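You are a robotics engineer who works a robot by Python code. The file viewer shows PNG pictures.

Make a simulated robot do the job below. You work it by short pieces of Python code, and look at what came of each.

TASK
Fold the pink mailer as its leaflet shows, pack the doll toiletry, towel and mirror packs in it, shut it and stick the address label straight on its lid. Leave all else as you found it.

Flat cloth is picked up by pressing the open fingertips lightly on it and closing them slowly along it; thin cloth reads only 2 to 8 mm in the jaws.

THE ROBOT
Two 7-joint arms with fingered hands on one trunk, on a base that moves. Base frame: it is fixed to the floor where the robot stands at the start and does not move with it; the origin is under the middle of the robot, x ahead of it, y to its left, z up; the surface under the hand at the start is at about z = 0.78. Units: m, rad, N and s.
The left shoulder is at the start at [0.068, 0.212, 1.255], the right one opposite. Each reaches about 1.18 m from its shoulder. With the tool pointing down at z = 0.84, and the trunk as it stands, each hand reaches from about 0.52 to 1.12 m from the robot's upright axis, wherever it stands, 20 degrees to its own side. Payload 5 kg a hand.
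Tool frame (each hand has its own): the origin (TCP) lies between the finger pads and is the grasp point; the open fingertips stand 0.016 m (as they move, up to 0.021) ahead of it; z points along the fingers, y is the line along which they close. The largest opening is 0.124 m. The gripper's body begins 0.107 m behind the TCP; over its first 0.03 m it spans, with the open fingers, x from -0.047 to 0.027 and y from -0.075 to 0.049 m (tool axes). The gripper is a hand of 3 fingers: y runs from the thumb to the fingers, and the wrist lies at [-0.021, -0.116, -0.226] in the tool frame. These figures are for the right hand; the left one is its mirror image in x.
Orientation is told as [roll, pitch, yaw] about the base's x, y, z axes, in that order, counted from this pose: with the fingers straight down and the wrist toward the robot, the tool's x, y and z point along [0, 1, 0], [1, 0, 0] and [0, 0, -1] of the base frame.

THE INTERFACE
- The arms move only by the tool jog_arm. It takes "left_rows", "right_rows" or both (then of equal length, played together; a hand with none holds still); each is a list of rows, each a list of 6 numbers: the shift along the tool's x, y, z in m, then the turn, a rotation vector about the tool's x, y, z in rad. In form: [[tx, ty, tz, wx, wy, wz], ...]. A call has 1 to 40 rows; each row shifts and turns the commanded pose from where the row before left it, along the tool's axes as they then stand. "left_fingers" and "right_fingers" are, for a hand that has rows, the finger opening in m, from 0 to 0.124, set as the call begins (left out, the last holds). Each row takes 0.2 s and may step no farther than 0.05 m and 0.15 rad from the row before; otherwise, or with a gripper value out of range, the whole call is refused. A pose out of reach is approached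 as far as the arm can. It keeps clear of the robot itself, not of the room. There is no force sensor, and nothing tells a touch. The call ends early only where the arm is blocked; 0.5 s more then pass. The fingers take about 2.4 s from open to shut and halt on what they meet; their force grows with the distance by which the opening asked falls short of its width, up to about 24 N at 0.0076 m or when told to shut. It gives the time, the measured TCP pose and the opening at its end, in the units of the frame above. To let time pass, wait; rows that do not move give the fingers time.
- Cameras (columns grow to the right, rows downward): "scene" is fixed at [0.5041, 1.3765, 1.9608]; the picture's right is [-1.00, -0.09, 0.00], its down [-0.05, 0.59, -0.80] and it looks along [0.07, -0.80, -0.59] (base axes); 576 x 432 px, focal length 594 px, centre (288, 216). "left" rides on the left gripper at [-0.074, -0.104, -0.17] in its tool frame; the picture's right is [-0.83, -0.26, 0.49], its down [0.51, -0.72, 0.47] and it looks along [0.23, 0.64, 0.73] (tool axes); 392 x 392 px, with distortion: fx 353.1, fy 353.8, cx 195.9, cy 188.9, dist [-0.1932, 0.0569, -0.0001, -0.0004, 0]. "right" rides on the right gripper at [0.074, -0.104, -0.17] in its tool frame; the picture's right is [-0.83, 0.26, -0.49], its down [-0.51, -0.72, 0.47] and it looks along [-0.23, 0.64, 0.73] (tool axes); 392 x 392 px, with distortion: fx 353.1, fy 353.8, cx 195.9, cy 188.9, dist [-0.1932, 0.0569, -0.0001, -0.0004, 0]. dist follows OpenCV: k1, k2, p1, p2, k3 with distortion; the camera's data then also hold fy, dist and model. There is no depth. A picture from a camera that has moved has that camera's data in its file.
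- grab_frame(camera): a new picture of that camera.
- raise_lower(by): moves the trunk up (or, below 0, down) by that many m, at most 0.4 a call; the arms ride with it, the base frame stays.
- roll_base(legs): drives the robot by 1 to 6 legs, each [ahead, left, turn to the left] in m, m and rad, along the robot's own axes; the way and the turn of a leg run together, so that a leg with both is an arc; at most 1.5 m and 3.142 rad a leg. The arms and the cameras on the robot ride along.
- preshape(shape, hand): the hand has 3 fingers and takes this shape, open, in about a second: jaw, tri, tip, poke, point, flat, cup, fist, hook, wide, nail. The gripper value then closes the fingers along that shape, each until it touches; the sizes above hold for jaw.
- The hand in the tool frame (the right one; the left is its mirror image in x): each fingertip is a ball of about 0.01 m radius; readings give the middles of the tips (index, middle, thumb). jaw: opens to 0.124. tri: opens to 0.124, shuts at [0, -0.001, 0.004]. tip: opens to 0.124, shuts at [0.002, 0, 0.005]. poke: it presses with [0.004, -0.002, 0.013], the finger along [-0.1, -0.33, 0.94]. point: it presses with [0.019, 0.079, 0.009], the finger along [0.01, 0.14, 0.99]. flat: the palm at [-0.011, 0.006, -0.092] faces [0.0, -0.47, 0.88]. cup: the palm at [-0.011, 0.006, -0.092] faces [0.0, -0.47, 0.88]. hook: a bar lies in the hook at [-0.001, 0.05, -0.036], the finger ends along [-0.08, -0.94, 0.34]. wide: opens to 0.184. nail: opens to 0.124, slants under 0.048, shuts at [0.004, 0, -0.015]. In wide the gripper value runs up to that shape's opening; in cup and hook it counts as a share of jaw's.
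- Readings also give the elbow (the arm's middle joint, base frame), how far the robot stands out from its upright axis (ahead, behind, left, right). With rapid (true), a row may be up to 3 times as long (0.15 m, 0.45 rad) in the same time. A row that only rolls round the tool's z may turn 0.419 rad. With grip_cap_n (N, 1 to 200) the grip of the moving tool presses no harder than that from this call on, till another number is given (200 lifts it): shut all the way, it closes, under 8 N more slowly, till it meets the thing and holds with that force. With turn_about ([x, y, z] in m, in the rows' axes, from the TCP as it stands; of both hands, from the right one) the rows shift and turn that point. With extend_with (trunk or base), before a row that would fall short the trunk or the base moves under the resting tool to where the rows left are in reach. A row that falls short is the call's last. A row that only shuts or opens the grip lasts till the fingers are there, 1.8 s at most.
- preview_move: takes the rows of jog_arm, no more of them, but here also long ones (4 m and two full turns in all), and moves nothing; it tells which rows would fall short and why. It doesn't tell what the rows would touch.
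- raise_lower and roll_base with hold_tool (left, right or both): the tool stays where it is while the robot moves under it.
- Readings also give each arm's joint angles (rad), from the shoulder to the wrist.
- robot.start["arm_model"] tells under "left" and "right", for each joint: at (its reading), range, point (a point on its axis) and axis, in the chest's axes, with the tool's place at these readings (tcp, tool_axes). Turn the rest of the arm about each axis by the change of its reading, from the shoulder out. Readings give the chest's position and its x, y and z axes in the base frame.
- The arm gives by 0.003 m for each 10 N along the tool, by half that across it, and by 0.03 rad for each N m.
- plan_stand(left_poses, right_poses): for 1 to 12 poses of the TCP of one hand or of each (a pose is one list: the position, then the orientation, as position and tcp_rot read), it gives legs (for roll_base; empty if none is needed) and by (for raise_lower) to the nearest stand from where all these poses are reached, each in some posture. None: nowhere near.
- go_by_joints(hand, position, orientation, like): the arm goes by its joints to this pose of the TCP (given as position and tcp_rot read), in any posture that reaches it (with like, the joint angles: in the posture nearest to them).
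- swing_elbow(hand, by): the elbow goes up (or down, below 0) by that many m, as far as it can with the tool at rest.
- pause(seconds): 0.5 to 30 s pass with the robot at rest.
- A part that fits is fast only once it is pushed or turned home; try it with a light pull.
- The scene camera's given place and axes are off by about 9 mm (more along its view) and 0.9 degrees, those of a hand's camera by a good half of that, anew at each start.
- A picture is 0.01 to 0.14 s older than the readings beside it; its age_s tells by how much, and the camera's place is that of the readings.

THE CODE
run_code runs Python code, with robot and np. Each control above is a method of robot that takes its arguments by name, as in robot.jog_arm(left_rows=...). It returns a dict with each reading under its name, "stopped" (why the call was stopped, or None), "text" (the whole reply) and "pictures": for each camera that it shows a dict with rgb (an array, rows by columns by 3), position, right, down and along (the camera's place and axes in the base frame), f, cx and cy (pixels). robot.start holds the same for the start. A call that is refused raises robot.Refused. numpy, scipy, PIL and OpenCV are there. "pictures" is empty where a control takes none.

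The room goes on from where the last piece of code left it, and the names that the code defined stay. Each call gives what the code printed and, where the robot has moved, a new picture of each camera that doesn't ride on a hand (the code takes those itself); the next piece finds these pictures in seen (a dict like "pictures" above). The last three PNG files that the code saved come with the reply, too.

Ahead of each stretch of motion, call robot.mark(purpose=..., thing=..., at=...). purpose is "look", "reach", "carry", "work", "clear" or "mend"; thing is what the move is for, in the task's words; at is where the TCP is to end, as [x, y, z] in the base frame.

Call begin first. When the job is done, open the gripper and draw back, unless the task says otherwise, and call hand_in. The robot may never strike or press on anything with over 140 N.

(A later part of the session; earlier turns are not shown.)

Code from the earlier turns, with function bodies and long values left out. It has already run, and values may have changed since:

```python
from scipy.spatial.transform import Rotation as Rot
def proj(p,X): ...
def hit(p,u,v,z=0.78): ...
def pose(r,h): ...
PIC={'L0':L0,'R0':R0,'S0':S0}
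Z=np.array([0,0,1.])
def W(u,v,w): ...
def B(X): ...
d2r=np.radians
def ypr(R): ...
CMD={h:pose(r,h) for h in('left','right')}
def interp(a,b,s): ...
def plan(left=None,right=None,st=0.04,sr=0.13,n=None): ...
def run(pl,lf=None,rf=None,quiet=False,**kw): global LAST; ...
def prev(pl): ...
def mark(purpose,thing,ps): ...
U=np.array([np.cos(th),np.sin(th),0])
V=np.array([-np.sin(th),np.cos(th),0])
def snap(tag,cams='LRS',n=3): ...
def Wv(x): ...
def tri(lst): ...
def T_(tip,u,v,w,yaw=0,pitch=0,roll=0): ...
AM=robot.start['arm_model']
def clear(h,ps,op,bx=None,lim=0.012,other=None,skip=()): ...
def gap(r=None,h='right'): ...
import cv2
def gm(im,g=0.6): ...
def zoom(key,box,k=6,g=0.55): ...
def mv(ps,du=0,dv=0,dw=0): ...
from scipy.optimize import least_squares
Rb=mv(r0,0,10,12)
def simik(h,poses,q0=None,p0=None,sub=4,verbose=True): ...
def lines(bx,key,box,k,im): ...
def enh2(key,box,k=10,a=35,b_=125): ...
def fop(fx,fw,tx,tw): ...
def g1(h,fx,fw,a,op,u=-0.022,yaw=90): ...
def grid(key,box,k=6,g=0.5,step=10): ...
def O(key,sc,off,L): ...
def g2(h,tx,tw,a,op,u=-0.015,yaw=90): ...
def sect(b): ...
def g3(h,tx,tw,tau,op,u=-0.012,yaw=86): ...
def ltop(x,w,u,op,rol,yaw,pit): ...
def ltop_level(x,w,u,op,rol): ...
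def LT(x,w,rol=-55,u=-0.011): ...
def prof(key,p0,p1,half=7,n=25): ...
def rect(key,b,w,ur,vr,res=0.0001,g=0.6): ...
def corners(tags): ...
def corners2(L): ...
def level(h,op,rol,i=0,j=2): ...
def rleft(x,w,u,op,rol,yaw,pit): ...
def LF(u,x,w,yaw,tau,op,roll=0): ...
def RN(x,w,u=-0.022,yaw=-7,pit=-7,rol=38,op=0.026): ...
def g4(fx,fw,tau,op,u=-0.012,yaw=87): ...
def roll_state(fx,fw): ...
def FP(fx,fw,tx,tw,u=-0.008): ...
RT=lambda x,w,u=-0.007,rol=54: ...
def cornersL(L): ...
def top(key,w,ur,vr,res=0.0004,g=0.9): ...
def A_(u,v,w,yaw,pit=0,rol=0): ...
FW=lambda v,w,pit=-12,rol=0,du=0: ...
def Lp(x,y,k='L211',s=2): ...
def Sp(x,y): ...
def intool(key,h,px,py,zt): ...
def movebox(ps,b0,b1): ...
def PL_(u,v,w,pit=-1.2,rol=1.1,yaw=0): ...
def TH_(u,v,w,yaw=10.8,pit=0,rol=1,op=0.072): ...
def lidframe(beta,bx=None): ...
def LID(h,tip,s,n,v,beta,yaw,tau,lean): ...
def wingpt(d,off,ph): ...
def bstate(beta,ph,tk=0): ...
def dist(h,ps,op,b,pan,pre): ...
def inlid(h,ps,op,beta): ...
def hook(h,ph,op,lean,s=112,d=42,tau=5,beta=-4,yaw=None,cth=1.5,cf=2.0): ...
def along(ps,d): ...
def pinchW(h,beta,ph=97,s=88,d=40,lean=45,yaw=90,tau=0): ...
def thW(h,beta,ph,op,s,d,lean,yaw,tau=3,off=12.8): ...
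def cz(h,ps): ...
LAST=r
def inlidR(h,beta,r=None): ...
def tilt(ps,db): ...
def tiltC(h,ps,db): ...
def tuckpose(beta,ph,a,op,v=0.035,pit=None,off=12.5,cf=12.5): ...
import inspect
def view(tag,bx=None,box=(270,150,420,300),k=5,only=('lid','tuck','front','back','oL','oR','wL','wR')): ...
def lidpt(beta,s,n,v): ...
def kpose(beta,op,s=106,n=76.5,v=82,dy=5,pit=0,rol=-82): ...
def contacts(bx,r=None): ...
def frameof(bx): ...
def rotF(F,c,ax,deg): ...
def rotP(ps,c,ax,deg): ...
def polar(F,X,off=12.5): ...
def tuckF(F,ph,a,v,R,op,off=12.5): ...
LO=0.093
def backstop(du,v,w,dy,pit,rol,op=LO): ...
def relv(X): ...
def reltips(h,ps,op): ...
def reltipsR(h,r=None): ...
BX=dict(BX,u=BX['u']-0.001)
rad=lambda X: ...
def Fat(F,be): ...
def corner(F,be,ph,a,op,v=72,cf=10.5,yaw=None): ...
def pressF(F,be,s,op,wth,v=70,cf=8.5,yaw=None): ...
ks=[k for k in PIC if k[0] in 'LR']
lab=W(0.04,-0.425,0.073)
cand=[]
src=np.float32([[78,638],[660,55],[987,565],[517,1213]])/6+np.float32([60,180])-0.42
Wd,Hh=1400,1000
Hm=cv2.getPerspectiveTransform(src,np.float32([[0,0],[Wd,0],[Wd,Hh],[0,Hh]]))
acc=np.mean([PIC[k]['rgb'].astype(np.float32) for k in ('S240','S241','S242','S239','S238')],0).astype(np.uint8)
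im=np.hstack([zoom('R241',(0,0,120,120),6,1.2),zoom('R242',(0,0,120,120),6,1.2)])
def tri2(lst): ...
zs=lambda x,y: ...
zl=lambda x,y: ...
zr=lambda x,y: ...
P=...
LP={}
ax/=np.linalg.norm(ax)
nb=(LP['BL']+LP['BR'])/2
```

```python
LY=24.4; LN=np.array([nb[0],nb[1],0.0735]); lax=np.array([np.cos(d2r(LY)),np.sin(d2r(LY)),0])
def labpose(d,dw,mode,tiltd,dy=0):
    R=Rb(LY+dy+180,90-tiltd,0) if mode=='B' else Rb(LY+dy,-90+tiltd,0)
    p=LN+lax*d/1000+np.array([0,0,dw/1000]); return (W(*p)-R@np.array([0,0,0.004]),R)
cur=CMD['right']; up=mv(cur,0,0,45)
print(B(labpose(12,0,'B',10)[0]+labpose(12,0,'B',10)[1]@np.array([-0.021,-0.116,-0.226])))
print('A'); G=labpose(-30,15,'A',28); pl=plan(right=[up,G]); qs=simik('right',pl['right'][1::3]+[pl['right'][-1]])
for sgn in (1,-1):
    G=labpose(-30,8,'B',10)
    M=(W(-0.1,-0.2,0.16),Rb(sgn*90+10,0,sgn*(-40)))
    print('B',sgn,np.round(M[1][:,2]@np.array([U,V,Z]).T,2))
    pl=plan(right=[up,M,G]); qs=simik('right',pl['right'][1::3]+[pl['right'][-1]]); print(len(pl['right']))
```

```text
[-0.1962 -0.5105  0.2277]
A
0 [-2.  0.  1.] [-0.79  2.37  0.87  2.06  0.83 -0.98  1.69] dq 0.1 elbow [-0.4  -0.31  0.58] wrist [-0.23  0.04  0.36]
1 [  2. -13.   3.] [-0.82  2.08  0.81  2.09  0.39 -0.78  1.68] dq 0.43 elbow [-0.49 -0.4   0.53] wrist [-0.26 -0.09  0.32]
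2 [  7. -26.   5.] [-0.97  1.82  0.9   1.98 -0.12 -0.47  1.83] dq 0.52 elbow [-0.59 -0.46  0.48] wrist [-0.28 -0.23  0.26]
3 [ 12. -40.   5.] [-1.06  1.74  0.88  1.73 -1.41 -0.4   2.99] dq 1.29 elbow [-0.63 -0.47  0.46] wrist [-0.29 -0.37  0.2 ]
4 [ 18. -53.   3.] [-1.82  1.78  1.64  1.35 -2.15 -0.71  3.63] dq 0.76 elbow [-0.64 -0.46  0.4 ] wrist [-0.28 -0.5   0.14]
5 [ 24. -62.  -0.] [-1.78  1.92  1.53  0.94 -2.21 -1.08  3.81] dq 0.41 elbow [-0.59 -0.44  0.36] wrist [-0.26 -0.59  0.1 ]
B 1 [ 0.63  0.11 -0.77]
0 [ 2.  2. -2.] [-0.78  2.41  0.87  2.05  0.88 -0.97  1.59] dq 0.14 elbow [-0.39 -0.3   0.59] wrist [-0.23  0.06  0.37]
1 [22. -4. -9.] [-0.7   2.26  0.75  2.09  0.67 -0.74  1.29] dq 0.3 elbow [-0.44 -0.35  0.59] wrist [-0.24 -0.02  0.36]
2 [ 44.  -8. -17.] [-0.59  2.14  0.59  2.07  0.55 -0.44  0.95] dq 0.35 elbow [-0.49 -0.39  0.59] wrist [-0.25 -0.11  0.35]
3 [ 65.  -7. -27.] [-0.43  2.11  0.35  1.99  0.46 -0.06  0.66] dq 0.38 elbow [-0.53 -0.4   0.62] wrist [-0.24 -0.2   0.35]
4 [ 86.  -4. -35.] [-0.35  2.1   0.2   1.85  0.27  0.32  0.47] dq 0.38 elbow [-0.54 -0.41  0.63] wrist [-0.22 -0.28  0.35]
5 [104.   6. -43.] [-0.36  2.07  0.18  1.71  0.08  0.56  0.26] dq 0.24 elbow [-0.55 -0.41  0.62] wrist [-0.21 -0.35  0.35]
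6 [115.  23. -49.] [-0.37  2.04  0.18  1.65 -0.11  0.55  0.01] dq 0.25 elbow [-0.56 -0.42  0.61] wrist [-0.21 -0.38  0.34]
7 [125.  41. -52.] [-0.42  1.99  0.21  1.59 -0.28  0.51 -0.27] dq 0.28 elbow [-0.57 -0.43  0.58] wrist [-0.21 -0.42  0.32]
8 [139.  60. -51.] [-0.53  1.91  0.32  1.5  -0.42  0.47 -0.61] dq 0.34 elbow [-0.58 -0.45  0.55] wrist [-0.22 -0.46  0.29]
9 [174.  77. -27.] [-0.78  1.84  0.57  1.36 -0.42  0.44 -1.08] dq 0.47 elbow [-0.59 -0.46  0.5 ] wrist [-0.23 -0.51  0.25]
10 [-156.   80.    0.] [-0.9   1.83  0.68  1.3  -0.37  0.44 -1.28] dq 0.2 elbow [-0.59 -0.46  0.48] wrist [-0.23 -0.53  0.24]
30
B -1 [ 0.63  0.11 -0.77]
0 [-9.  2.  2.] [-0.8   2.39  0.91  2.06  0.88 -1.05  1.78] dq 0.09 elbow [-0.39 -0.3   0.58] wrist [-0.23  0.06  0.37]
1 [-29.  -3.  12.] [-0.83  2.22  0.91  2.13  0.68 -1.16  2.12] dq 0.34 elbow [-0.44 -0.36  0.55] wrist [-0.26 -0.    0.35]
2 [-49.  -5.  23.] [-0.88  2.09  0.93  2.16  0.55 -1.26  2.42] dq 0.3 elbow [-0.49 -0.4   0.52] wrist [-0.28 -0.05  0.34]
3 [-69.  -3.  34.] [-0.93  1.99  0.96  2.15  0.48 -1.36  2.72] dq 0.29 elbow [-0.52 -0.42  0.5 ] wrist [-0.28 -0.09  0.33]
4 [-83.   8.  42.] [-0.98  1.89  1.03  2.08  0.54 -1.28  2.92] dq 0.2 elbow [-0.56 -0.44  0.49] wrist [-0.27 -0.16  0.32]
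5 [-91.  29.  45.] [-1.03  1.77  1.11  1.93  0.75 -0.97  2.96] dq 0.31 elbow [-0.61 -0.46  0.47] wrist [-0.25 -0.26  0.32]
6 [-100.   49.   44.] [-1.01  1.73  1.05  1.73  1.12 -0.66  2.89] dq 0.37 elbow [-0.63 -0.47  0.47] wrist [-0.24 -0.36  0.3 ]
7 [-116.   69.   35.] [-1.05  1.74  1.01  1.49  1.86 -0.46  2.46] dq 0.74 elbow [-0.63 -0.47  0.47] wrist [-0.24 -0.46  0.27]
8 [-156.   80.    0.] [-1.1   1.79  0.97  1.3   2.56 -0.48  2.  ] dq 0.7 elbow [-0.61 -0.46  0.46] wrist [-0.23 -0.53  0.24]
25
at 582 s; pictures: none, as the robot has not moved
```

```python
print([B(hit(PIC['S246'],x,y,0.781)).round(3) for x,y in ((272,128),(340,140),(414,153))])
BX=dict(BX,u=-0.081,v=0.018,yaw=-3.9,back=89.5); BSH=bstate(90,90,90)
DY=-12
GL=labpose(10,0,'B',3,DY); GP=mv(along(GL,-48),0,0,2)
cur=CMD['right']
rv=Rot.from_matrix(cur[1].T@GP[1]).as_rotvec(); an=np.linalg.norm(rv); print(np.degrees(an),rv/an)
cands={'short':rv,'long':rv*(1-2*np.pi/an)}
for nm,rv_ in cands.items():
    Rf=lambda f:cur[1]@Rot.from_rotvec(rv_*f).as_matrix()
    p0=B(cur[0]); p1=B(GP[0])
    wps=[(W(p0[0]-0.003,p0[1]-0.004,0.122),Rf(0.02))]
    for f,u,w in((0.15,-0.125,0.15),(0.35,-0.125,0.155),(0.55,-0.12,0.15),(0.75,-0.105,0.125),(0.9,-0.08,0.095)):
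        wps.append((W(u,p0[1]+(p1[1]-p0[1])*min(1,f*1.05),w),Rf(f)))
    wps.append(GP)
    pl=plan(right=wps,st=0.04,sr=0.145); print(nm,len(pl['right']),ypr(Rf(0.5)))
    if ypr(Rf(0.5))[0]>0:
        PLr=pl; simik('right',pl['right'][1::2])
        for ps in pl['right']:
            c=clear('right',ps,0.04,bx=BSH,lim=0.05,other=(pose(LAST,'left'),LO))
            print(B(ps[0]).round(3),c)
prev(PLr);
```

```text
[array([ 0.41 , -0.62 ,  0.001]), array([ 0.115, -0.623,  0.001]), array([-0.185, -0.627,  0.001])]
167.83594025023498 [0.0943 0.7099 0.698 ]
short 21 [-54.6277  35.0291  46.431 ]
long 24 [ 57.5267  28.9684 -57.0219]
0 [ 5.  3. -9.] [-0.75  2.43  0.84  2.05  0.91 -1.02  1.48] dq 0.26 elbow [-0.38 -0.29  0.6 ] wrist [-0.23  0.06  0.37]
1 [ 17.   5. -20.] [-0.65  2.4   0.73  2.08  0.88 -0.98  1.22] dq 0.26 elbow [-0.4  -0.3   0.63] wrist [-0.23  0.03  0.38]
2 [ 28.   8. -30.] [-0.58  2.39  0.62  2.11  0.79 -0.94  1.  ] dq 0.22 elbow [-0.42 -0.31  0.64] wrist [-0.24 -0.    0.37]
3 [ 38.  13. -40.] [-0.52  2.36  0.5   2.13  0.67 -0.9   0.8 ] dq 0.2 elbow [-0.44 -0.32  0.65] wrist [-0.26 -0.04  0.37]
4 [ 48.  20. -48.] [-0.46  2.33  0.37  2.15  0.52 -0.84  0.61] dq 0.19 elbow [-0.46 -0.33  0.66] wrist [-0.27 -0.08  0.35]
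5 [ 57.  28. -56.] [-0.41  2.3   0.24  2.15  0.34 -0.77  0.44] dq 0.18 elbow [-0.48 -0.35  0.67] wrist [-0.29 -0.12  0.33]
6 [ 65.  37. -63.] [-0.37  2.25  0.11  2.12  0.13 -0.68  0.28] dq 0.21 elbow [-0.5  -0.37  0.66] wrist [-0.3  -0.18  0.31]
7 [ 73.  47. -70.] [-0.35  2.2   0.01  2.06 -0.11 -0.59  0.15] dq 0.24 elbow [-0.52 -0.39  0.65] wrist [-0.31 -0.24  0.29]
8 [ 81.  57. -75.] [-0.33  2.12 -0.07  1.97 -0.37 -0.47  0.03] dq 0.26 elbow [-0.54 -0.41  0.63] wrist [-0.31 -0.3   0.27]
9 [ 90.  68. -78.] [-0.36  2.   -0.04  1.82 -0.66 -0.32 -0.07] dq 0.29 elbow [-0.57 -0.43  0.59] wrist [-0.31 -0.37  0.24]
10 [104.  79. -77.] [-0.52  1.8   0.24  1.64 -1.05 -0.07 -0.15] dq 0.39 elbow [-0.62 -0.46  0.52] wrist [-0.3  -0.44  0.22]
11 [192.  87.  -0.] [-1.15  1.73  0.99  1.47 -0.62  0.16 -0.98] dq 0.83 elbow [-0.64 -0.47  0.46] wrist [-0.27 -0.48  0.21]
[-0.125  0.085  0.123] idxT-lid:31 thT-front:35 thT-tuck:36 idxT-wL:41 idxT-iL:42 idxT-bL:42 idxT-oL:48 idxT-eFL:50 idxT-OTHERthT:72
[-0.125  0.058  0.133] idxT-lid:39 thT-front:44 thT-tuck:45 idxT-OTHERthT:96
[-0.125  0.031  0.142] idxT-lid:47
[-0.125  0.004  0.15 ] 
[-0.125 -0.02   0.151] 
[-0.125 -0.044  0.152] 
[-0.125 -0.069  0.153] 
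[-0.125 -0.093  0.154] 
[-0.125 -0.118  0.155] 
[-0.124 -0.142  0.154] 
[-0.123 -0.167  0.153] 
[-0.121 -0.191  0.151] 
[-0.12  -0.215  0.15 ] 
[-0.118 -0.24   0.147] 
[-0.115 -0.264  0.141] 
[-0.112 -0.289  0.136] 
[-0.108 -0.313  0.131] 
[-0.105 -0.337  0.125] 
[-0.099 -0.362  0.117] 
[-0.092 -0.386  0.109] midT-stand:45
[-0.084 -0.411  0.1  ] midT-stand:39 idx-table:42
[-0.076 -0.431  0.092] idxT-stand:33 idx-table:33
[-0.064 -0.444  0.085] idxT-stand:20 idx-table:26
[-0.052 -0.456  0.078] idxT-stand:7 idx-table:20 cam-room:44
every row is in reach
right fingertips at the last pose, as now bent (base frame): [[0.364, -0.577, 0.815], [0.365, -0.553, 0.815], [0.368, -0.569, 0.901]]
at 582 s; pictures: scene
```

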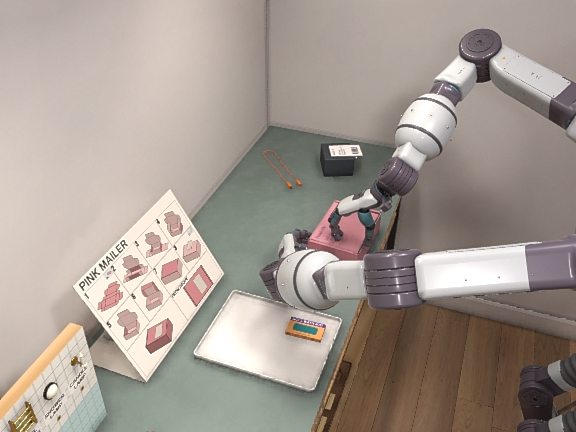

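```python
PLACE=T_(np.array([0,0,0.004]),-0.042,-0.019,0.112,180+DY,70,0)
later=[GL,mv(along(GL,-15),0,0,25),(W(-0.08,-0.3,0.15),interp(GL,PLACE,0.4)[1]),mv(PLACE,0,0,30),PLACE]
full={'right':PLr['right']+plan.__globals__['resample'](GP,later,15,0.04,0.13)}
r=prev(full)
qs=simik('right',full['right'],verbose=False); print(np.round(qs[23::2],2))
if 'every row' in r['text']:
    mark('reach','the address label',GL)
    r=run(PLr,rf=0.034)
    snap('247')
    a=np.hstack([zoom('L247',(0,0,392,392),2,0.8),zoom('R247',(0,0,392,392),2,0.8)]); cv2.imwrite('b.png',cv2.cvtColor(a,cv2.COLOR_RGB2BGR))
    cv2.imwrite('a.png',cv2.cvtColor(zoom('S247',(280,100,480,280),6,0.9),cv2.COLOR_RGB2BGR))
```

```text
every row is in reach
right fingertips at the last pose, as now bent (base frame): [[0.393, -0.107, 0.851], [0.405, -0.087, 0.851], [0.421, -0.115, 0.932]]
[[-1.12  1.73  0.95  1.47 -0.58  0.15 -1.01]
 [-1.11  1.77  0.99  1.43 -0.78  0.19 -0.79]
 [-1.05  1.71  1.02  1.7  -2.03  0.31  0.52]
 [-1.05  1.69  1.09  1.92 -2.33  0.57  0.91]
 [-1.06  1.78  1.1   2.06 -2.45  0.78  1.19]
 [-1.06  1.91  1.11  2.14 -2.49  0.99  1.42]
 [-1.07  2.08  1.12  2.18 -2.45  1.17  1.62]
 [-1.08  2.28  1.15  2.18 -2.37  1.32  1.8 ]]
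t 587.8 stopped None
right [-0.0532 -0.4583  0.0774] [192.4  87.    0.1] err mm [-1.  -2.  -0.8] deg 0.1 open 0.0344 elbow [-0.64 -0.47  0.45] q [-1.182, 1.724, 1.023, 1.466, -0.634, 0.157, -0.97]
   tips [[-0.0471, -0.4663, 0.0501], [-0.0522, -0.4414, 0.0503], [-0.0493, -0.4572, 0.1054]]
EXTRA ["right joints allow a turn about the tool's z of: [1.396, 0.0]"]
at 588 s; pictures: scene, b.png, a.png
```

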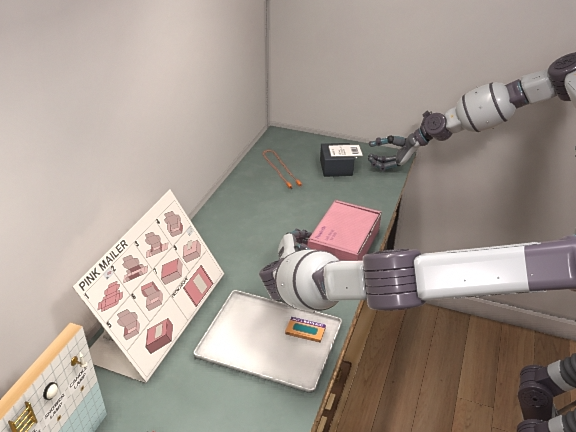

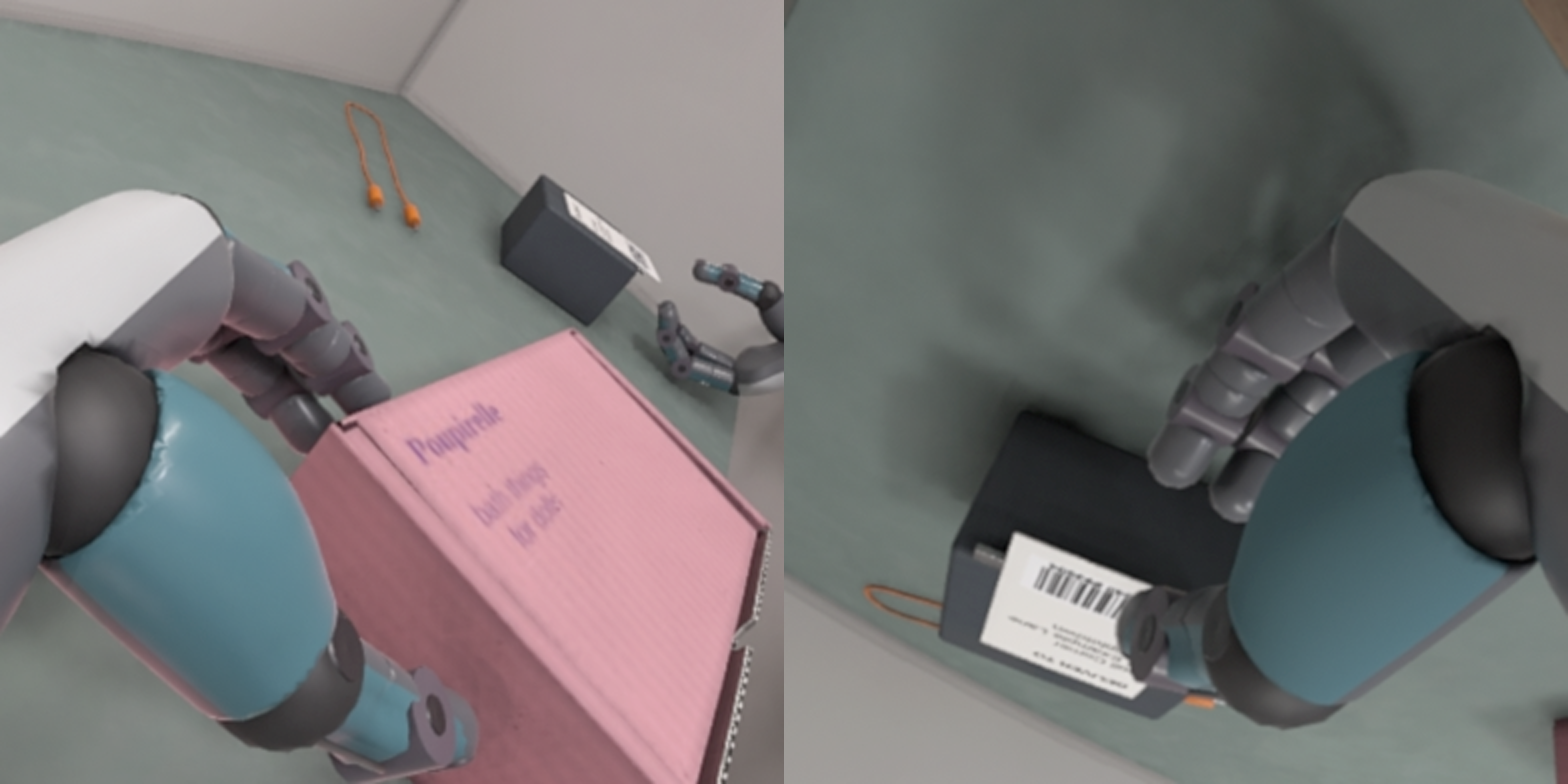

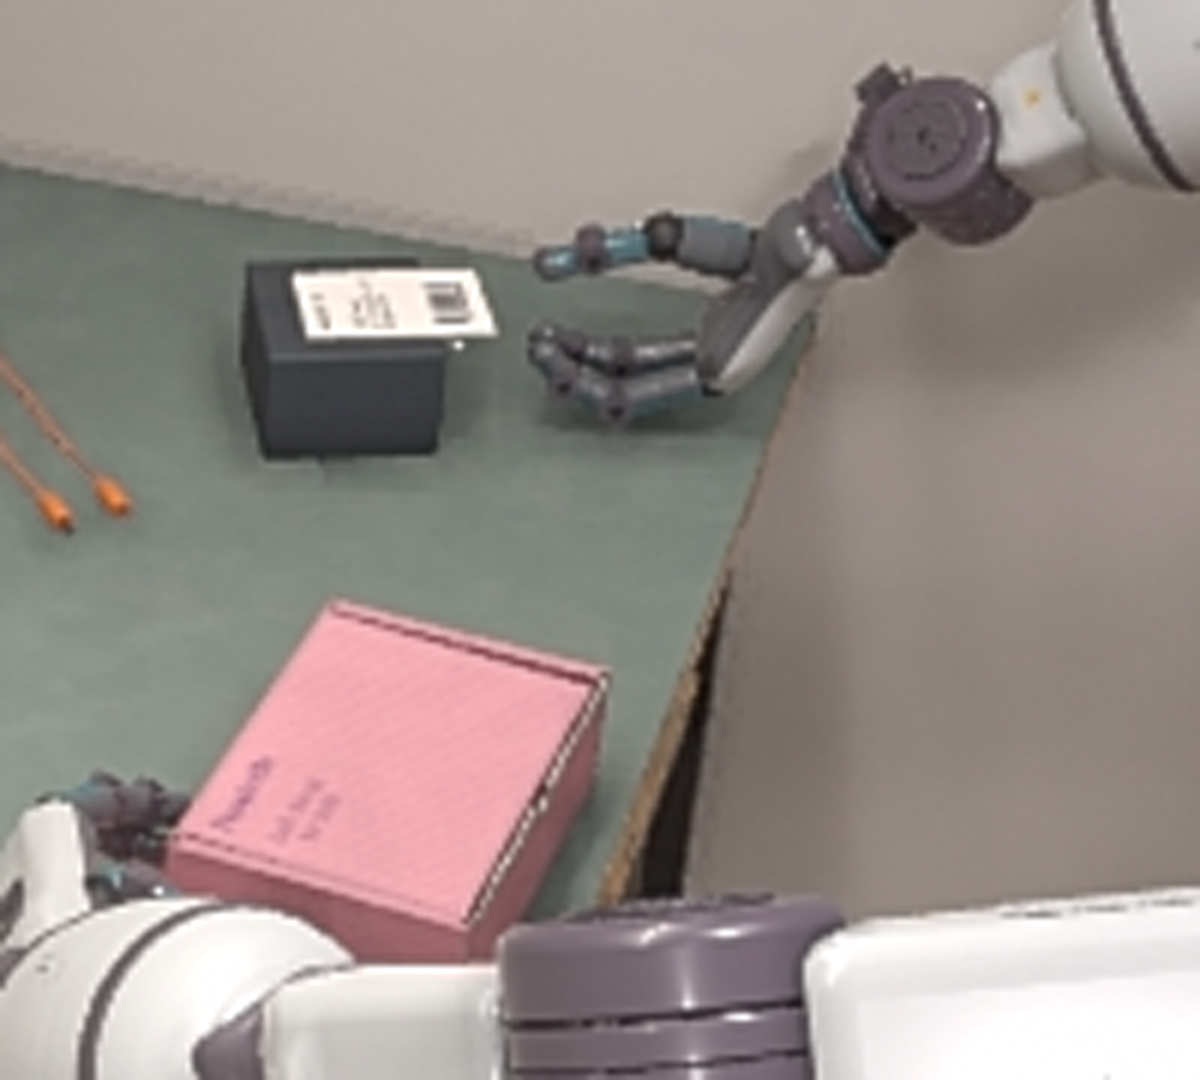

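```python
box=(70,240,230,370)
im=zoom('R247',box,8,0.8)
for n in ('TL','TR','BL','BR'):
    px=proj(PIC['R247'],W(*LP[n])); x,y=((px-np.array(box[:2])+0.5)*8-0.5).round().astype(int); cv2.circle(im,(int(x),int(y)),5,(255,0,0),1); print(n,px.round(1))
cv2.imwrite('a.png',cv2.cvtColor(im,cv2.COLOR_RGB2BGR))
```

```text
TL [177.  348.1]
TR [100.8 319.6]
BL [223.  307.1]
BR [117.2 265.3]
at 588 s; pictures: a.png
```

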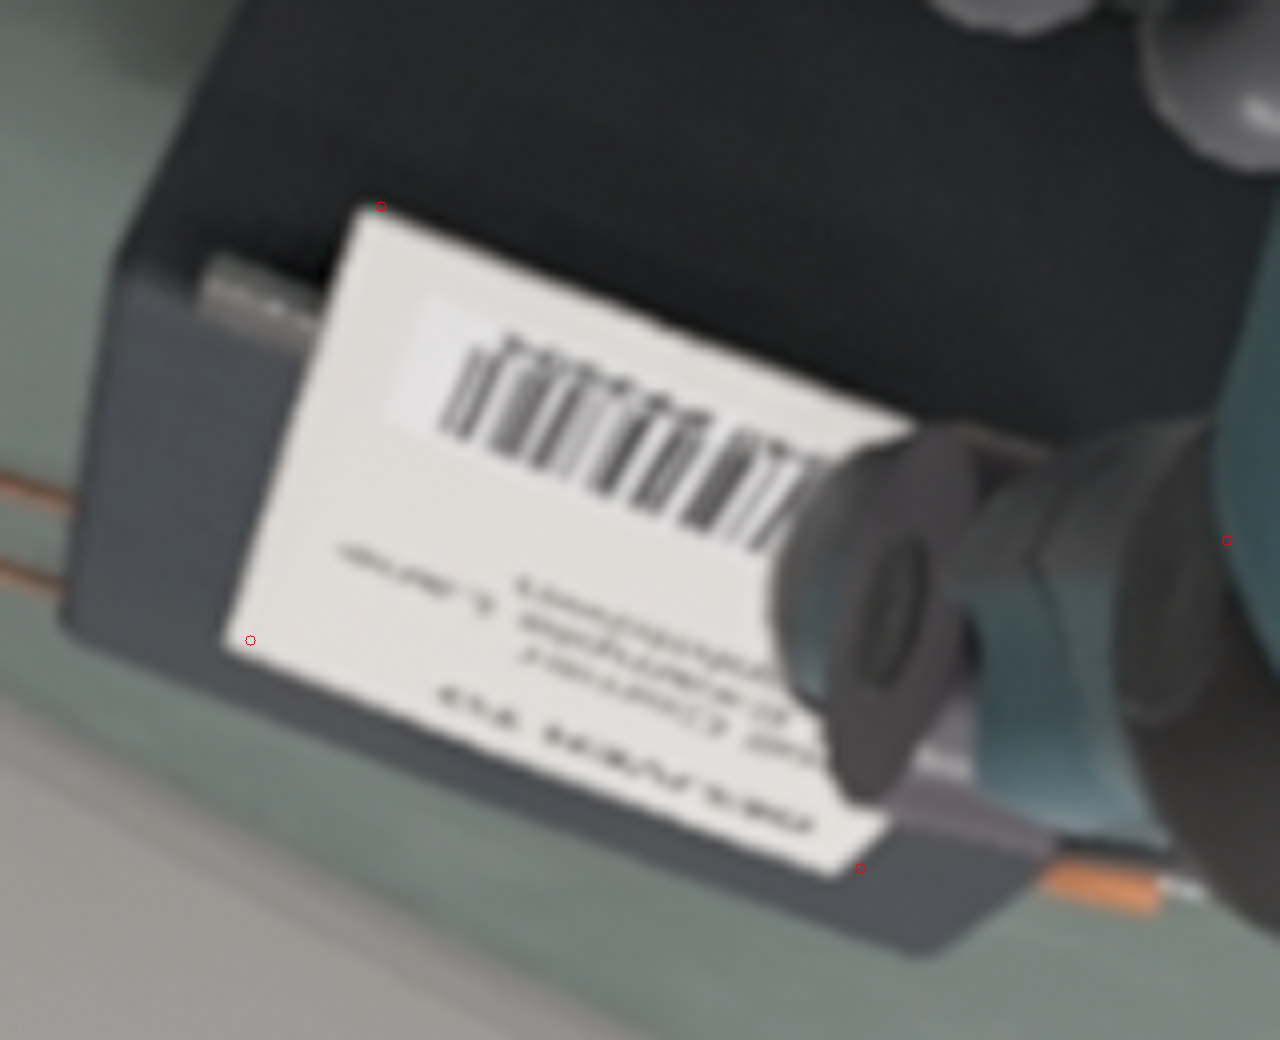

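```python
zz=lambda x,y:np.array([(x+0.5)/8-0.5+70,(y+0.5)/8-0.5+240])
LL,LW=0.1143,0.0765
def labcorners(x):
    a=np.array([np.cos(d2r(x[2])),np.sin(d2r(x[2])),0]); l=np.array([-a[1],a[0],0]); n=np.array([x[0],x[1],x[3]])
    return {'BL':n+l*LW/2,'BR':n-l*LW/2,'TL':n+a*LL+l*LW/2,'TR':n+a*LL-l*LW/2}
ob={'BR':zz(360,203),'TR':zz(222,645),'TL':zz(835,880)}
def f(x):
    c=labcorners(x); r=[proj(PIC['R247'],W(*c[k]))-ob[k] for k in ob]
    a,b=proj(PIC['R247'],W(*c['BR'])),proj(PIC['R247'],W(*(c['BR']*0.3+c['BL']*0.7))); d=(b-a)/np.linalg.norm(b-a); e=zz(915,423)-a
    return np.r_[np.concatenate(r),d[0]*e[1]-d[1]*e[0],(x[3]-0.0735)/0.001]
s=least_squares(f,[LN[0],LN[1],LY,0.0735],x_scale=[.001,.001,1,.001]); print(s.x.round(4),f(s.x).round(1),LN)
LN=np.array([s.x[0],s.x[1],s.x[3]]); LY=s.x[2]; lax=np.array([np.cos(d2r(LY)),np.sin(d2r(LY)),0])
GL=labpose(10.5,0.5,'B',3,12.4-LY); GLc=(GL[0]+Wv(np.array([0.001,0.0015,0.0003]))-Wv(np.zeros(3)),GL[1])
pl=plan(right=[along(GLc,-22),GLc],st=0.016,sr=0.1); r=prev(pl)
r=run(pl)
def labtips(r=None):
    r=r or LAST; p,R=pose(r,'right'); X=B(p+np.array(r['right_fingertips'])@R.T)-LN
    return (np.c_[X@lax,X@np.array([-lax[1],lax[0],0]),X[:,2]]*1000).round(1).tolist()
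print(labtips())
snap('248')
a=np.hstack([zoom('L248',(220,50,392,222),4,0.9),zoom('R248',(50,180,280,352),4,0.8)]); cv2.imwrite('b.png',cv2.cvtColor(a,cv2.COLOR_RGB2BGR))
cv2.imwrite('a.png',cv2.cvtColor(zoom('S248',(310,115,430,195),10,1.0),cv2.COLOR_RGB2BGR))
```

```text
[-0.0108 -0.4516 24.0906  0.0746] [-0.2  0.7  0.5 -1.2  0.4 -1.5 -0.7  1.1] [-0.0105 -0.4493  0.0735]
every row is in reach
right fingertips at the last pose, as now bent (base frame): [[0.413, -0.581, 0.827], [0.414, -0.556, 0.827], [0.415, -0.572, 0.882]]
t 589.1 stopped None
right [-0.0059 -0.4464  0.0742] [192.1  87.    0.1] err mm [-1.8  0.3 -1.4] deg 0.3 open 0.0344 elbow [-0.59 -0.45  0.45] q [-1.176, 1.834, 0.99, 1.365, -0.463, 0.159, -1.08]
   tips [[0.0001, -0.4544, 0.0469], [-0.005, -0.4294, 0.0471], [-0.002, -0.4453, 0.1022]]
EXTRA ["right joints allow a turn about the tool's z of: [1.222, -1.92]"]
[[8.8, -7.0, -27.7], [14.4, 17.9, -27.5], [10.6, 2.2, 27.6]]
at 589 s; pictures: scene, b.png, a.png
```

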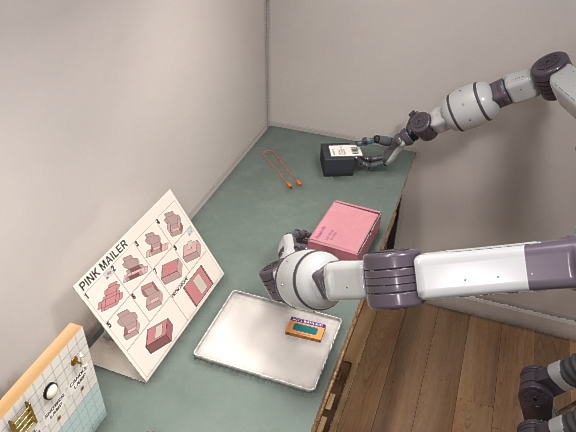

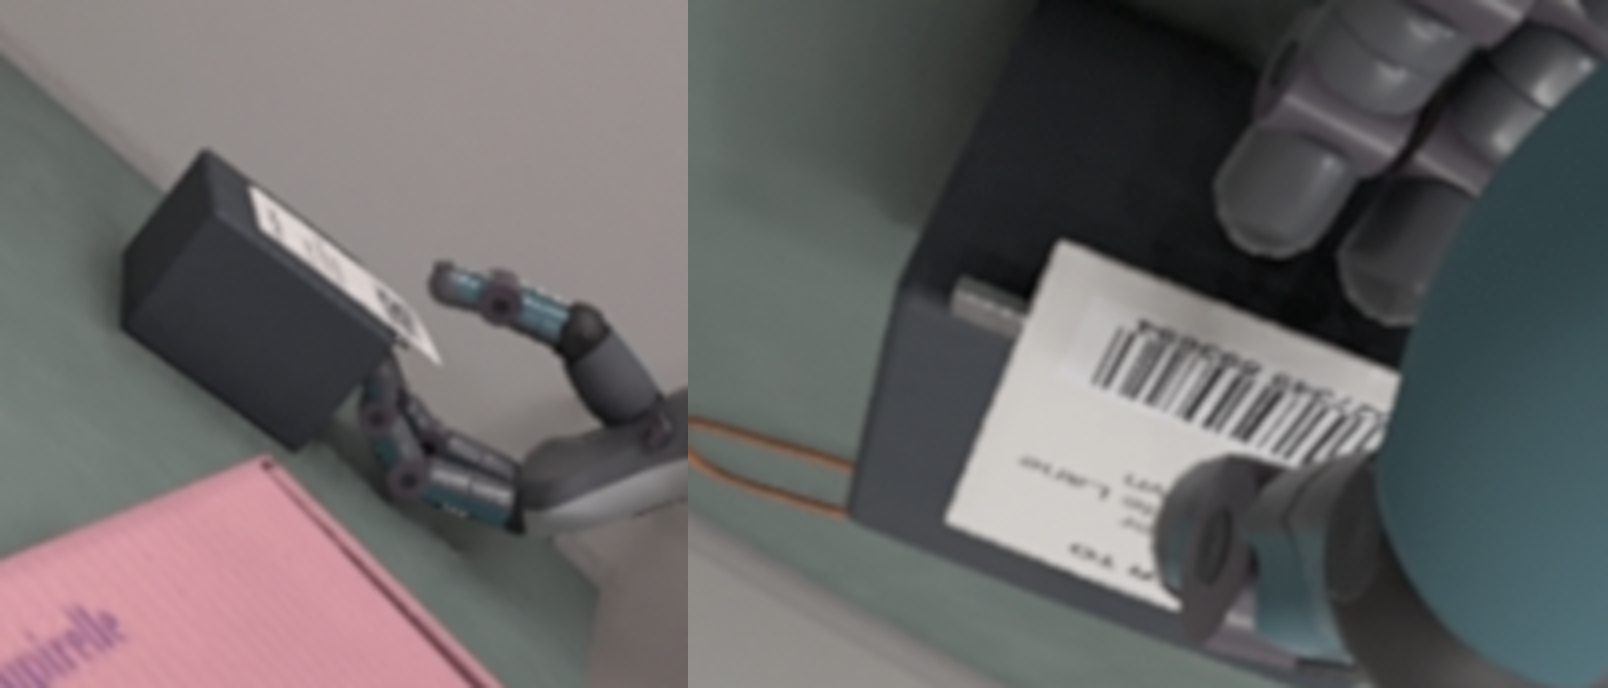

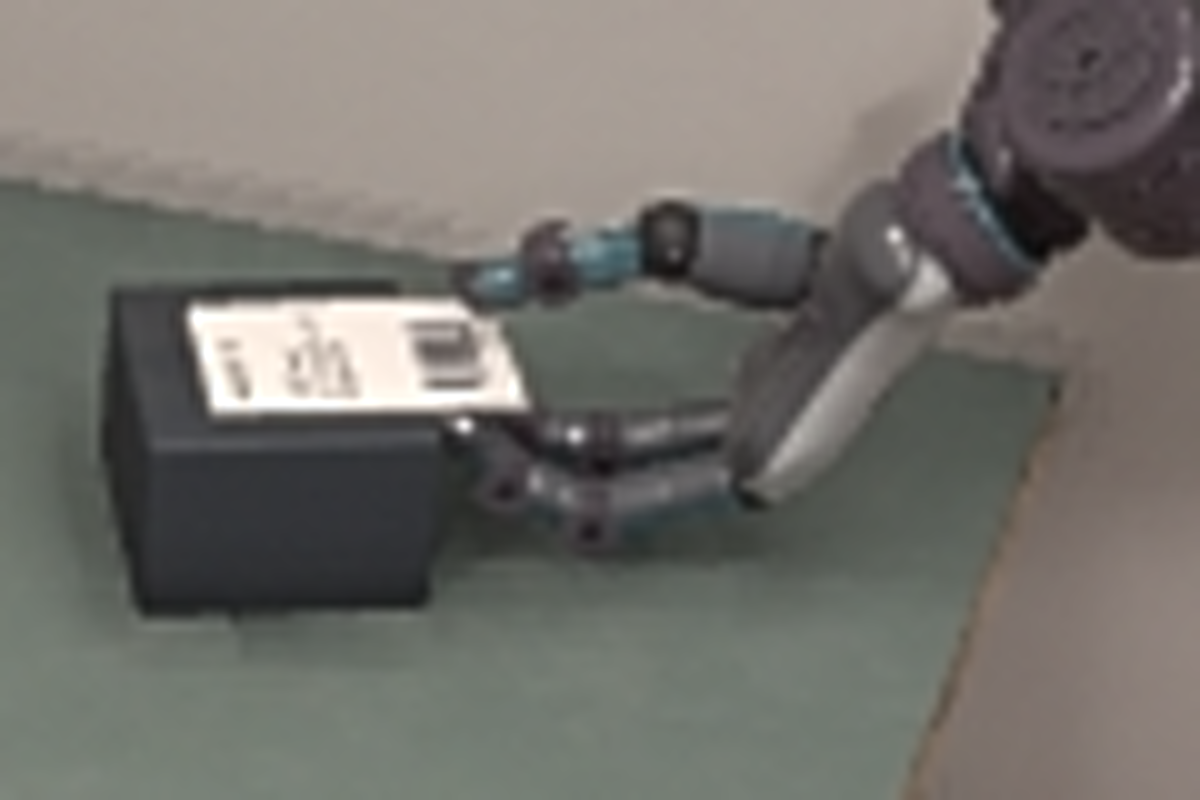

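```python
G2=along(CMD['right'],-1.5)
r=run({'right':[G2,G2]},rf=0.0,grip_cap_n=10)
print(labtips(),LAST['right_fingertips'],gap())
snap('249')
def view2(tag):
    a=np.hstack([zoom('L'+tag,(220,50,392,222),4,0.9),zoom('R'+tag,(30,150,280,392),3,0.8)[:688]]); cv2.imwrite('b.png',cv2.cvtColor(a,cv2.COLOR_RGB2BGR))
    cv2.imwrite('a.png',cv2.cvtColor(zoom('S'+tag,(310,115,430,195),10,1.0),cv2.COLOR_RGB2BGR))
view2('249')
```

```text
t 589.9 stopped None
right [-0.0058 -0.4478  0.0745] [191.9  87.1  -0.3] err mm [-0.2 -0.8 -1.2] deg 0.3 open 0.0192 elbow [-0.59 -0.45  0.46] q [-1.093, 1.834, 0.904, 1.379, -0.391, 0.152, -1.134]
   tips [[0.0005, -0.4564, 0.055], [-0.0048, -0.4323, 0.0581], [-0.0009, -0.4476, 0.0945]]
EXTRA ["right joints allow a turn about the tool's z of: [1.222, -1.92]"]
[[8.4, -9.0, -19.7], [13.4, 15.2, -16.5], [10.7, -0.4, 19.9]] [[0.0097, 0.0193, 0.0053], [-0.015, 0.0162, 0.005], [0.0008, -0.0202, 0.0038]] 0.0185
at 590 s; pictures: scene, b.png, a.png
```

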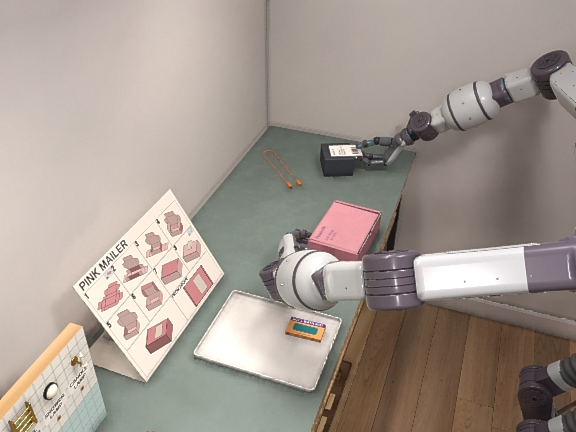

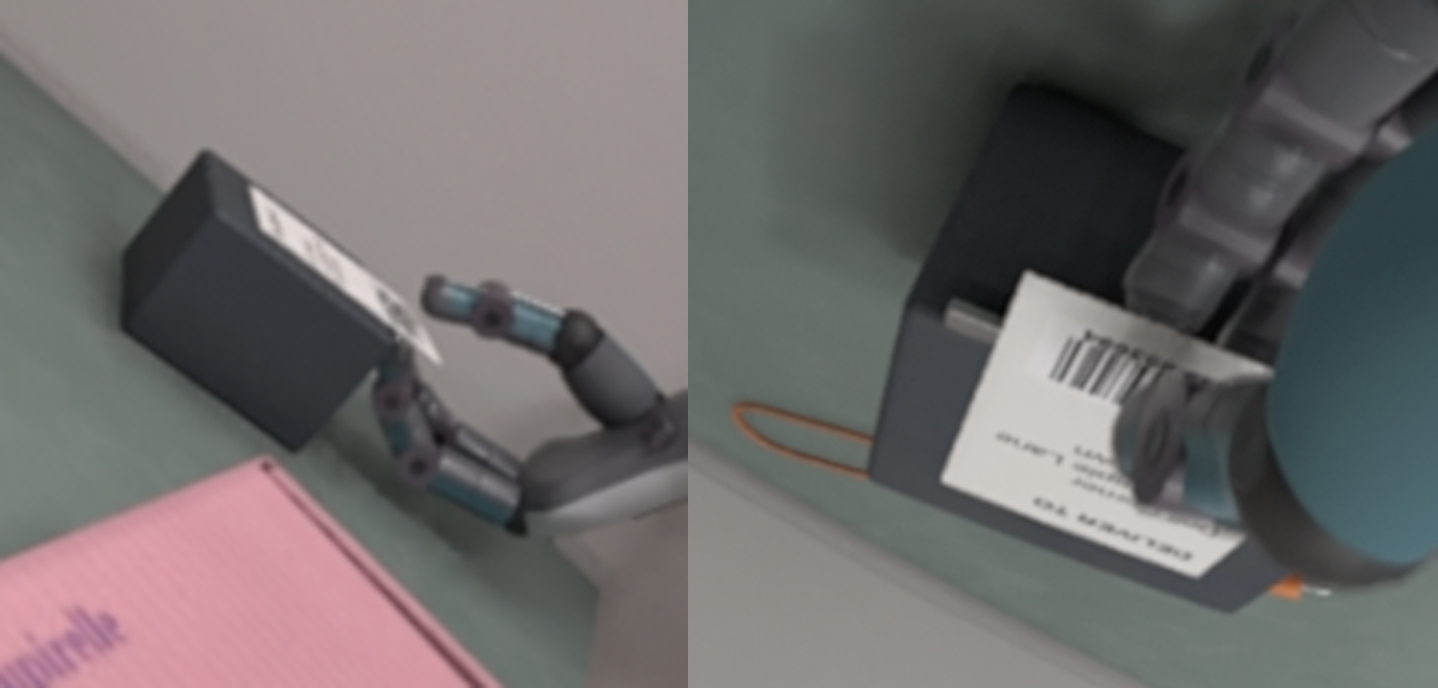

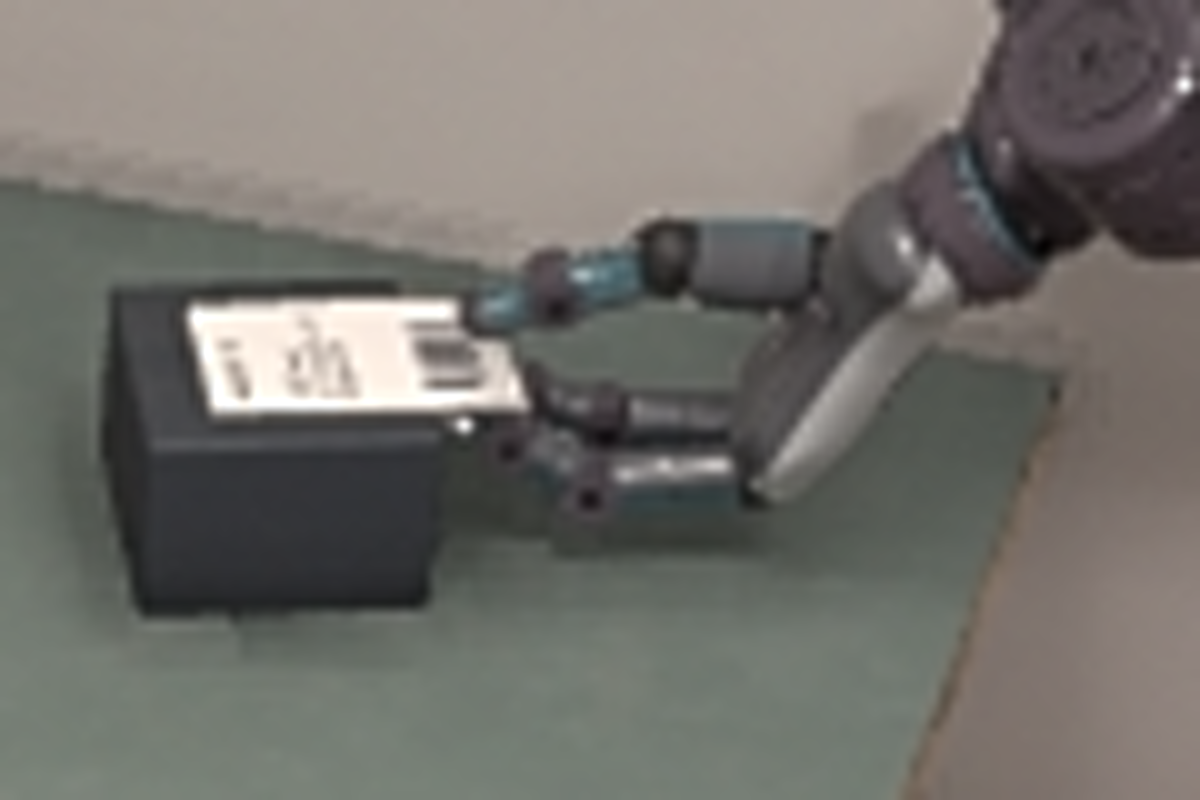

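```python
import time
time.sleep(1.0)
r=robot.grab_frame(camera='right'); print(r['text'][:900])
if 'right_fingertips' in r: LAST=r; print(labtips(),gap())
snap('250'); view2('250')
```

```text
taken
at 590 s; pictures: b.png, a.png
```

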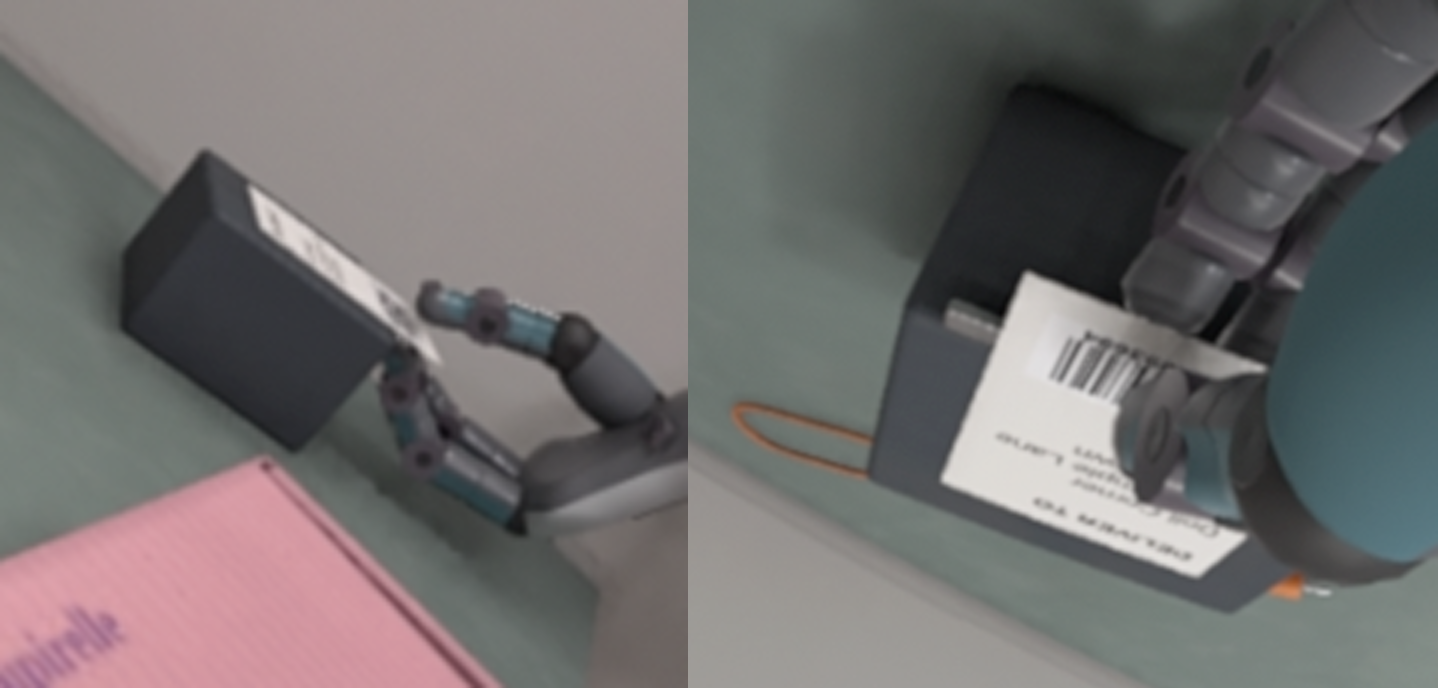

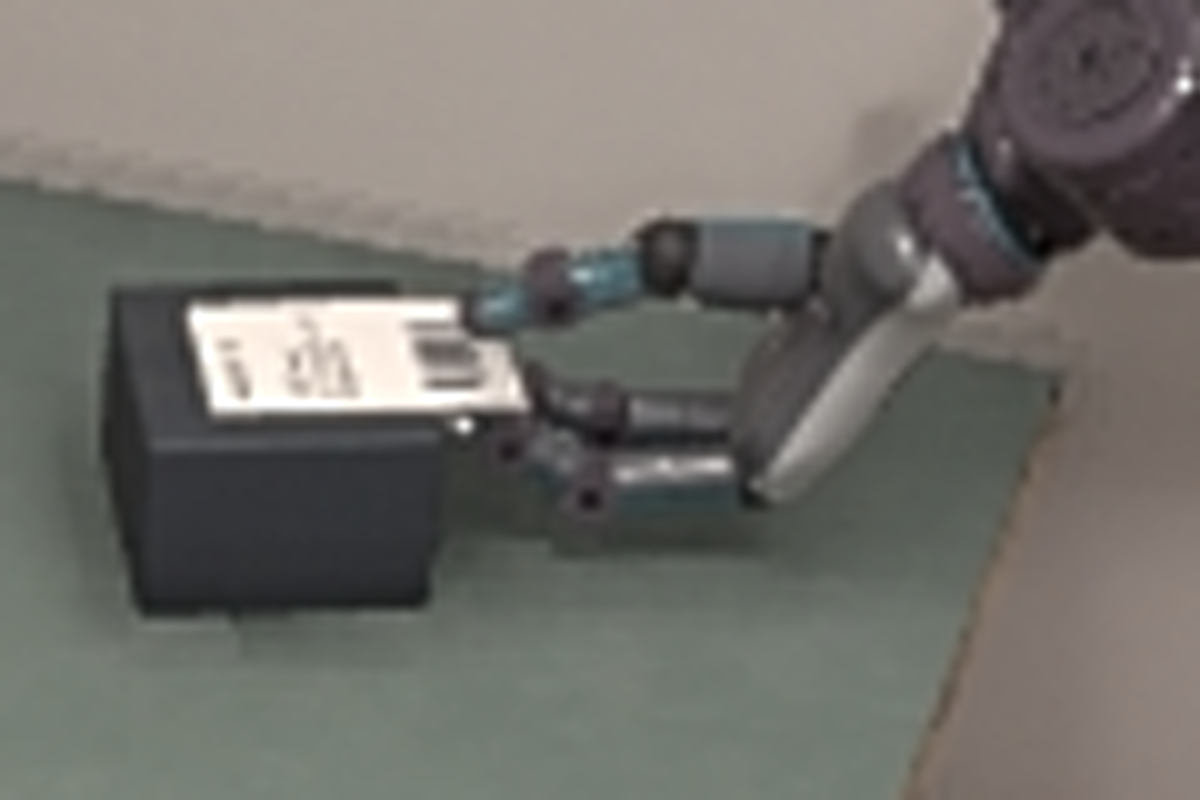

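```python
r=run({'right':[G2]*3},rf=0.0)
print(labtips(),LAST['right_fingertips'],gap())
snap('251'); view2('251')
```

```text
t 591.5 stopped None
right [-0.0059 -0.4477  0.0743] [192.1  87.   -0.1] err mm [-0.3 -0.7 -1.4] deg 0.2 open 0.0002 elbow [-0.59 -0.45  0.46] q [-1.093, 1.834, 0.904, 1.379, -0.391, 0.152, -1.134]
   tips [[0.0009, -0.4546, 0.068], [-0.0042, -0.4322, 0.0685], [-0.0027, -0.4472, 0.0855]]
EXTRA ["right joints allow a turn about the tool's z of: [1.222, -1.92]"]
[[9.5, -7.5, -6.6], [13.9, 15.0, -6.1], [9.2, 0.8, 10.9]] [[0.0081, 0.006, 0.0055], [-0.0148, 0.0055, 0.0052], [0.0001, -0.0114, 0.0026]] -0.0036
at 592 s; pictures: scene, b.png, a.png
```

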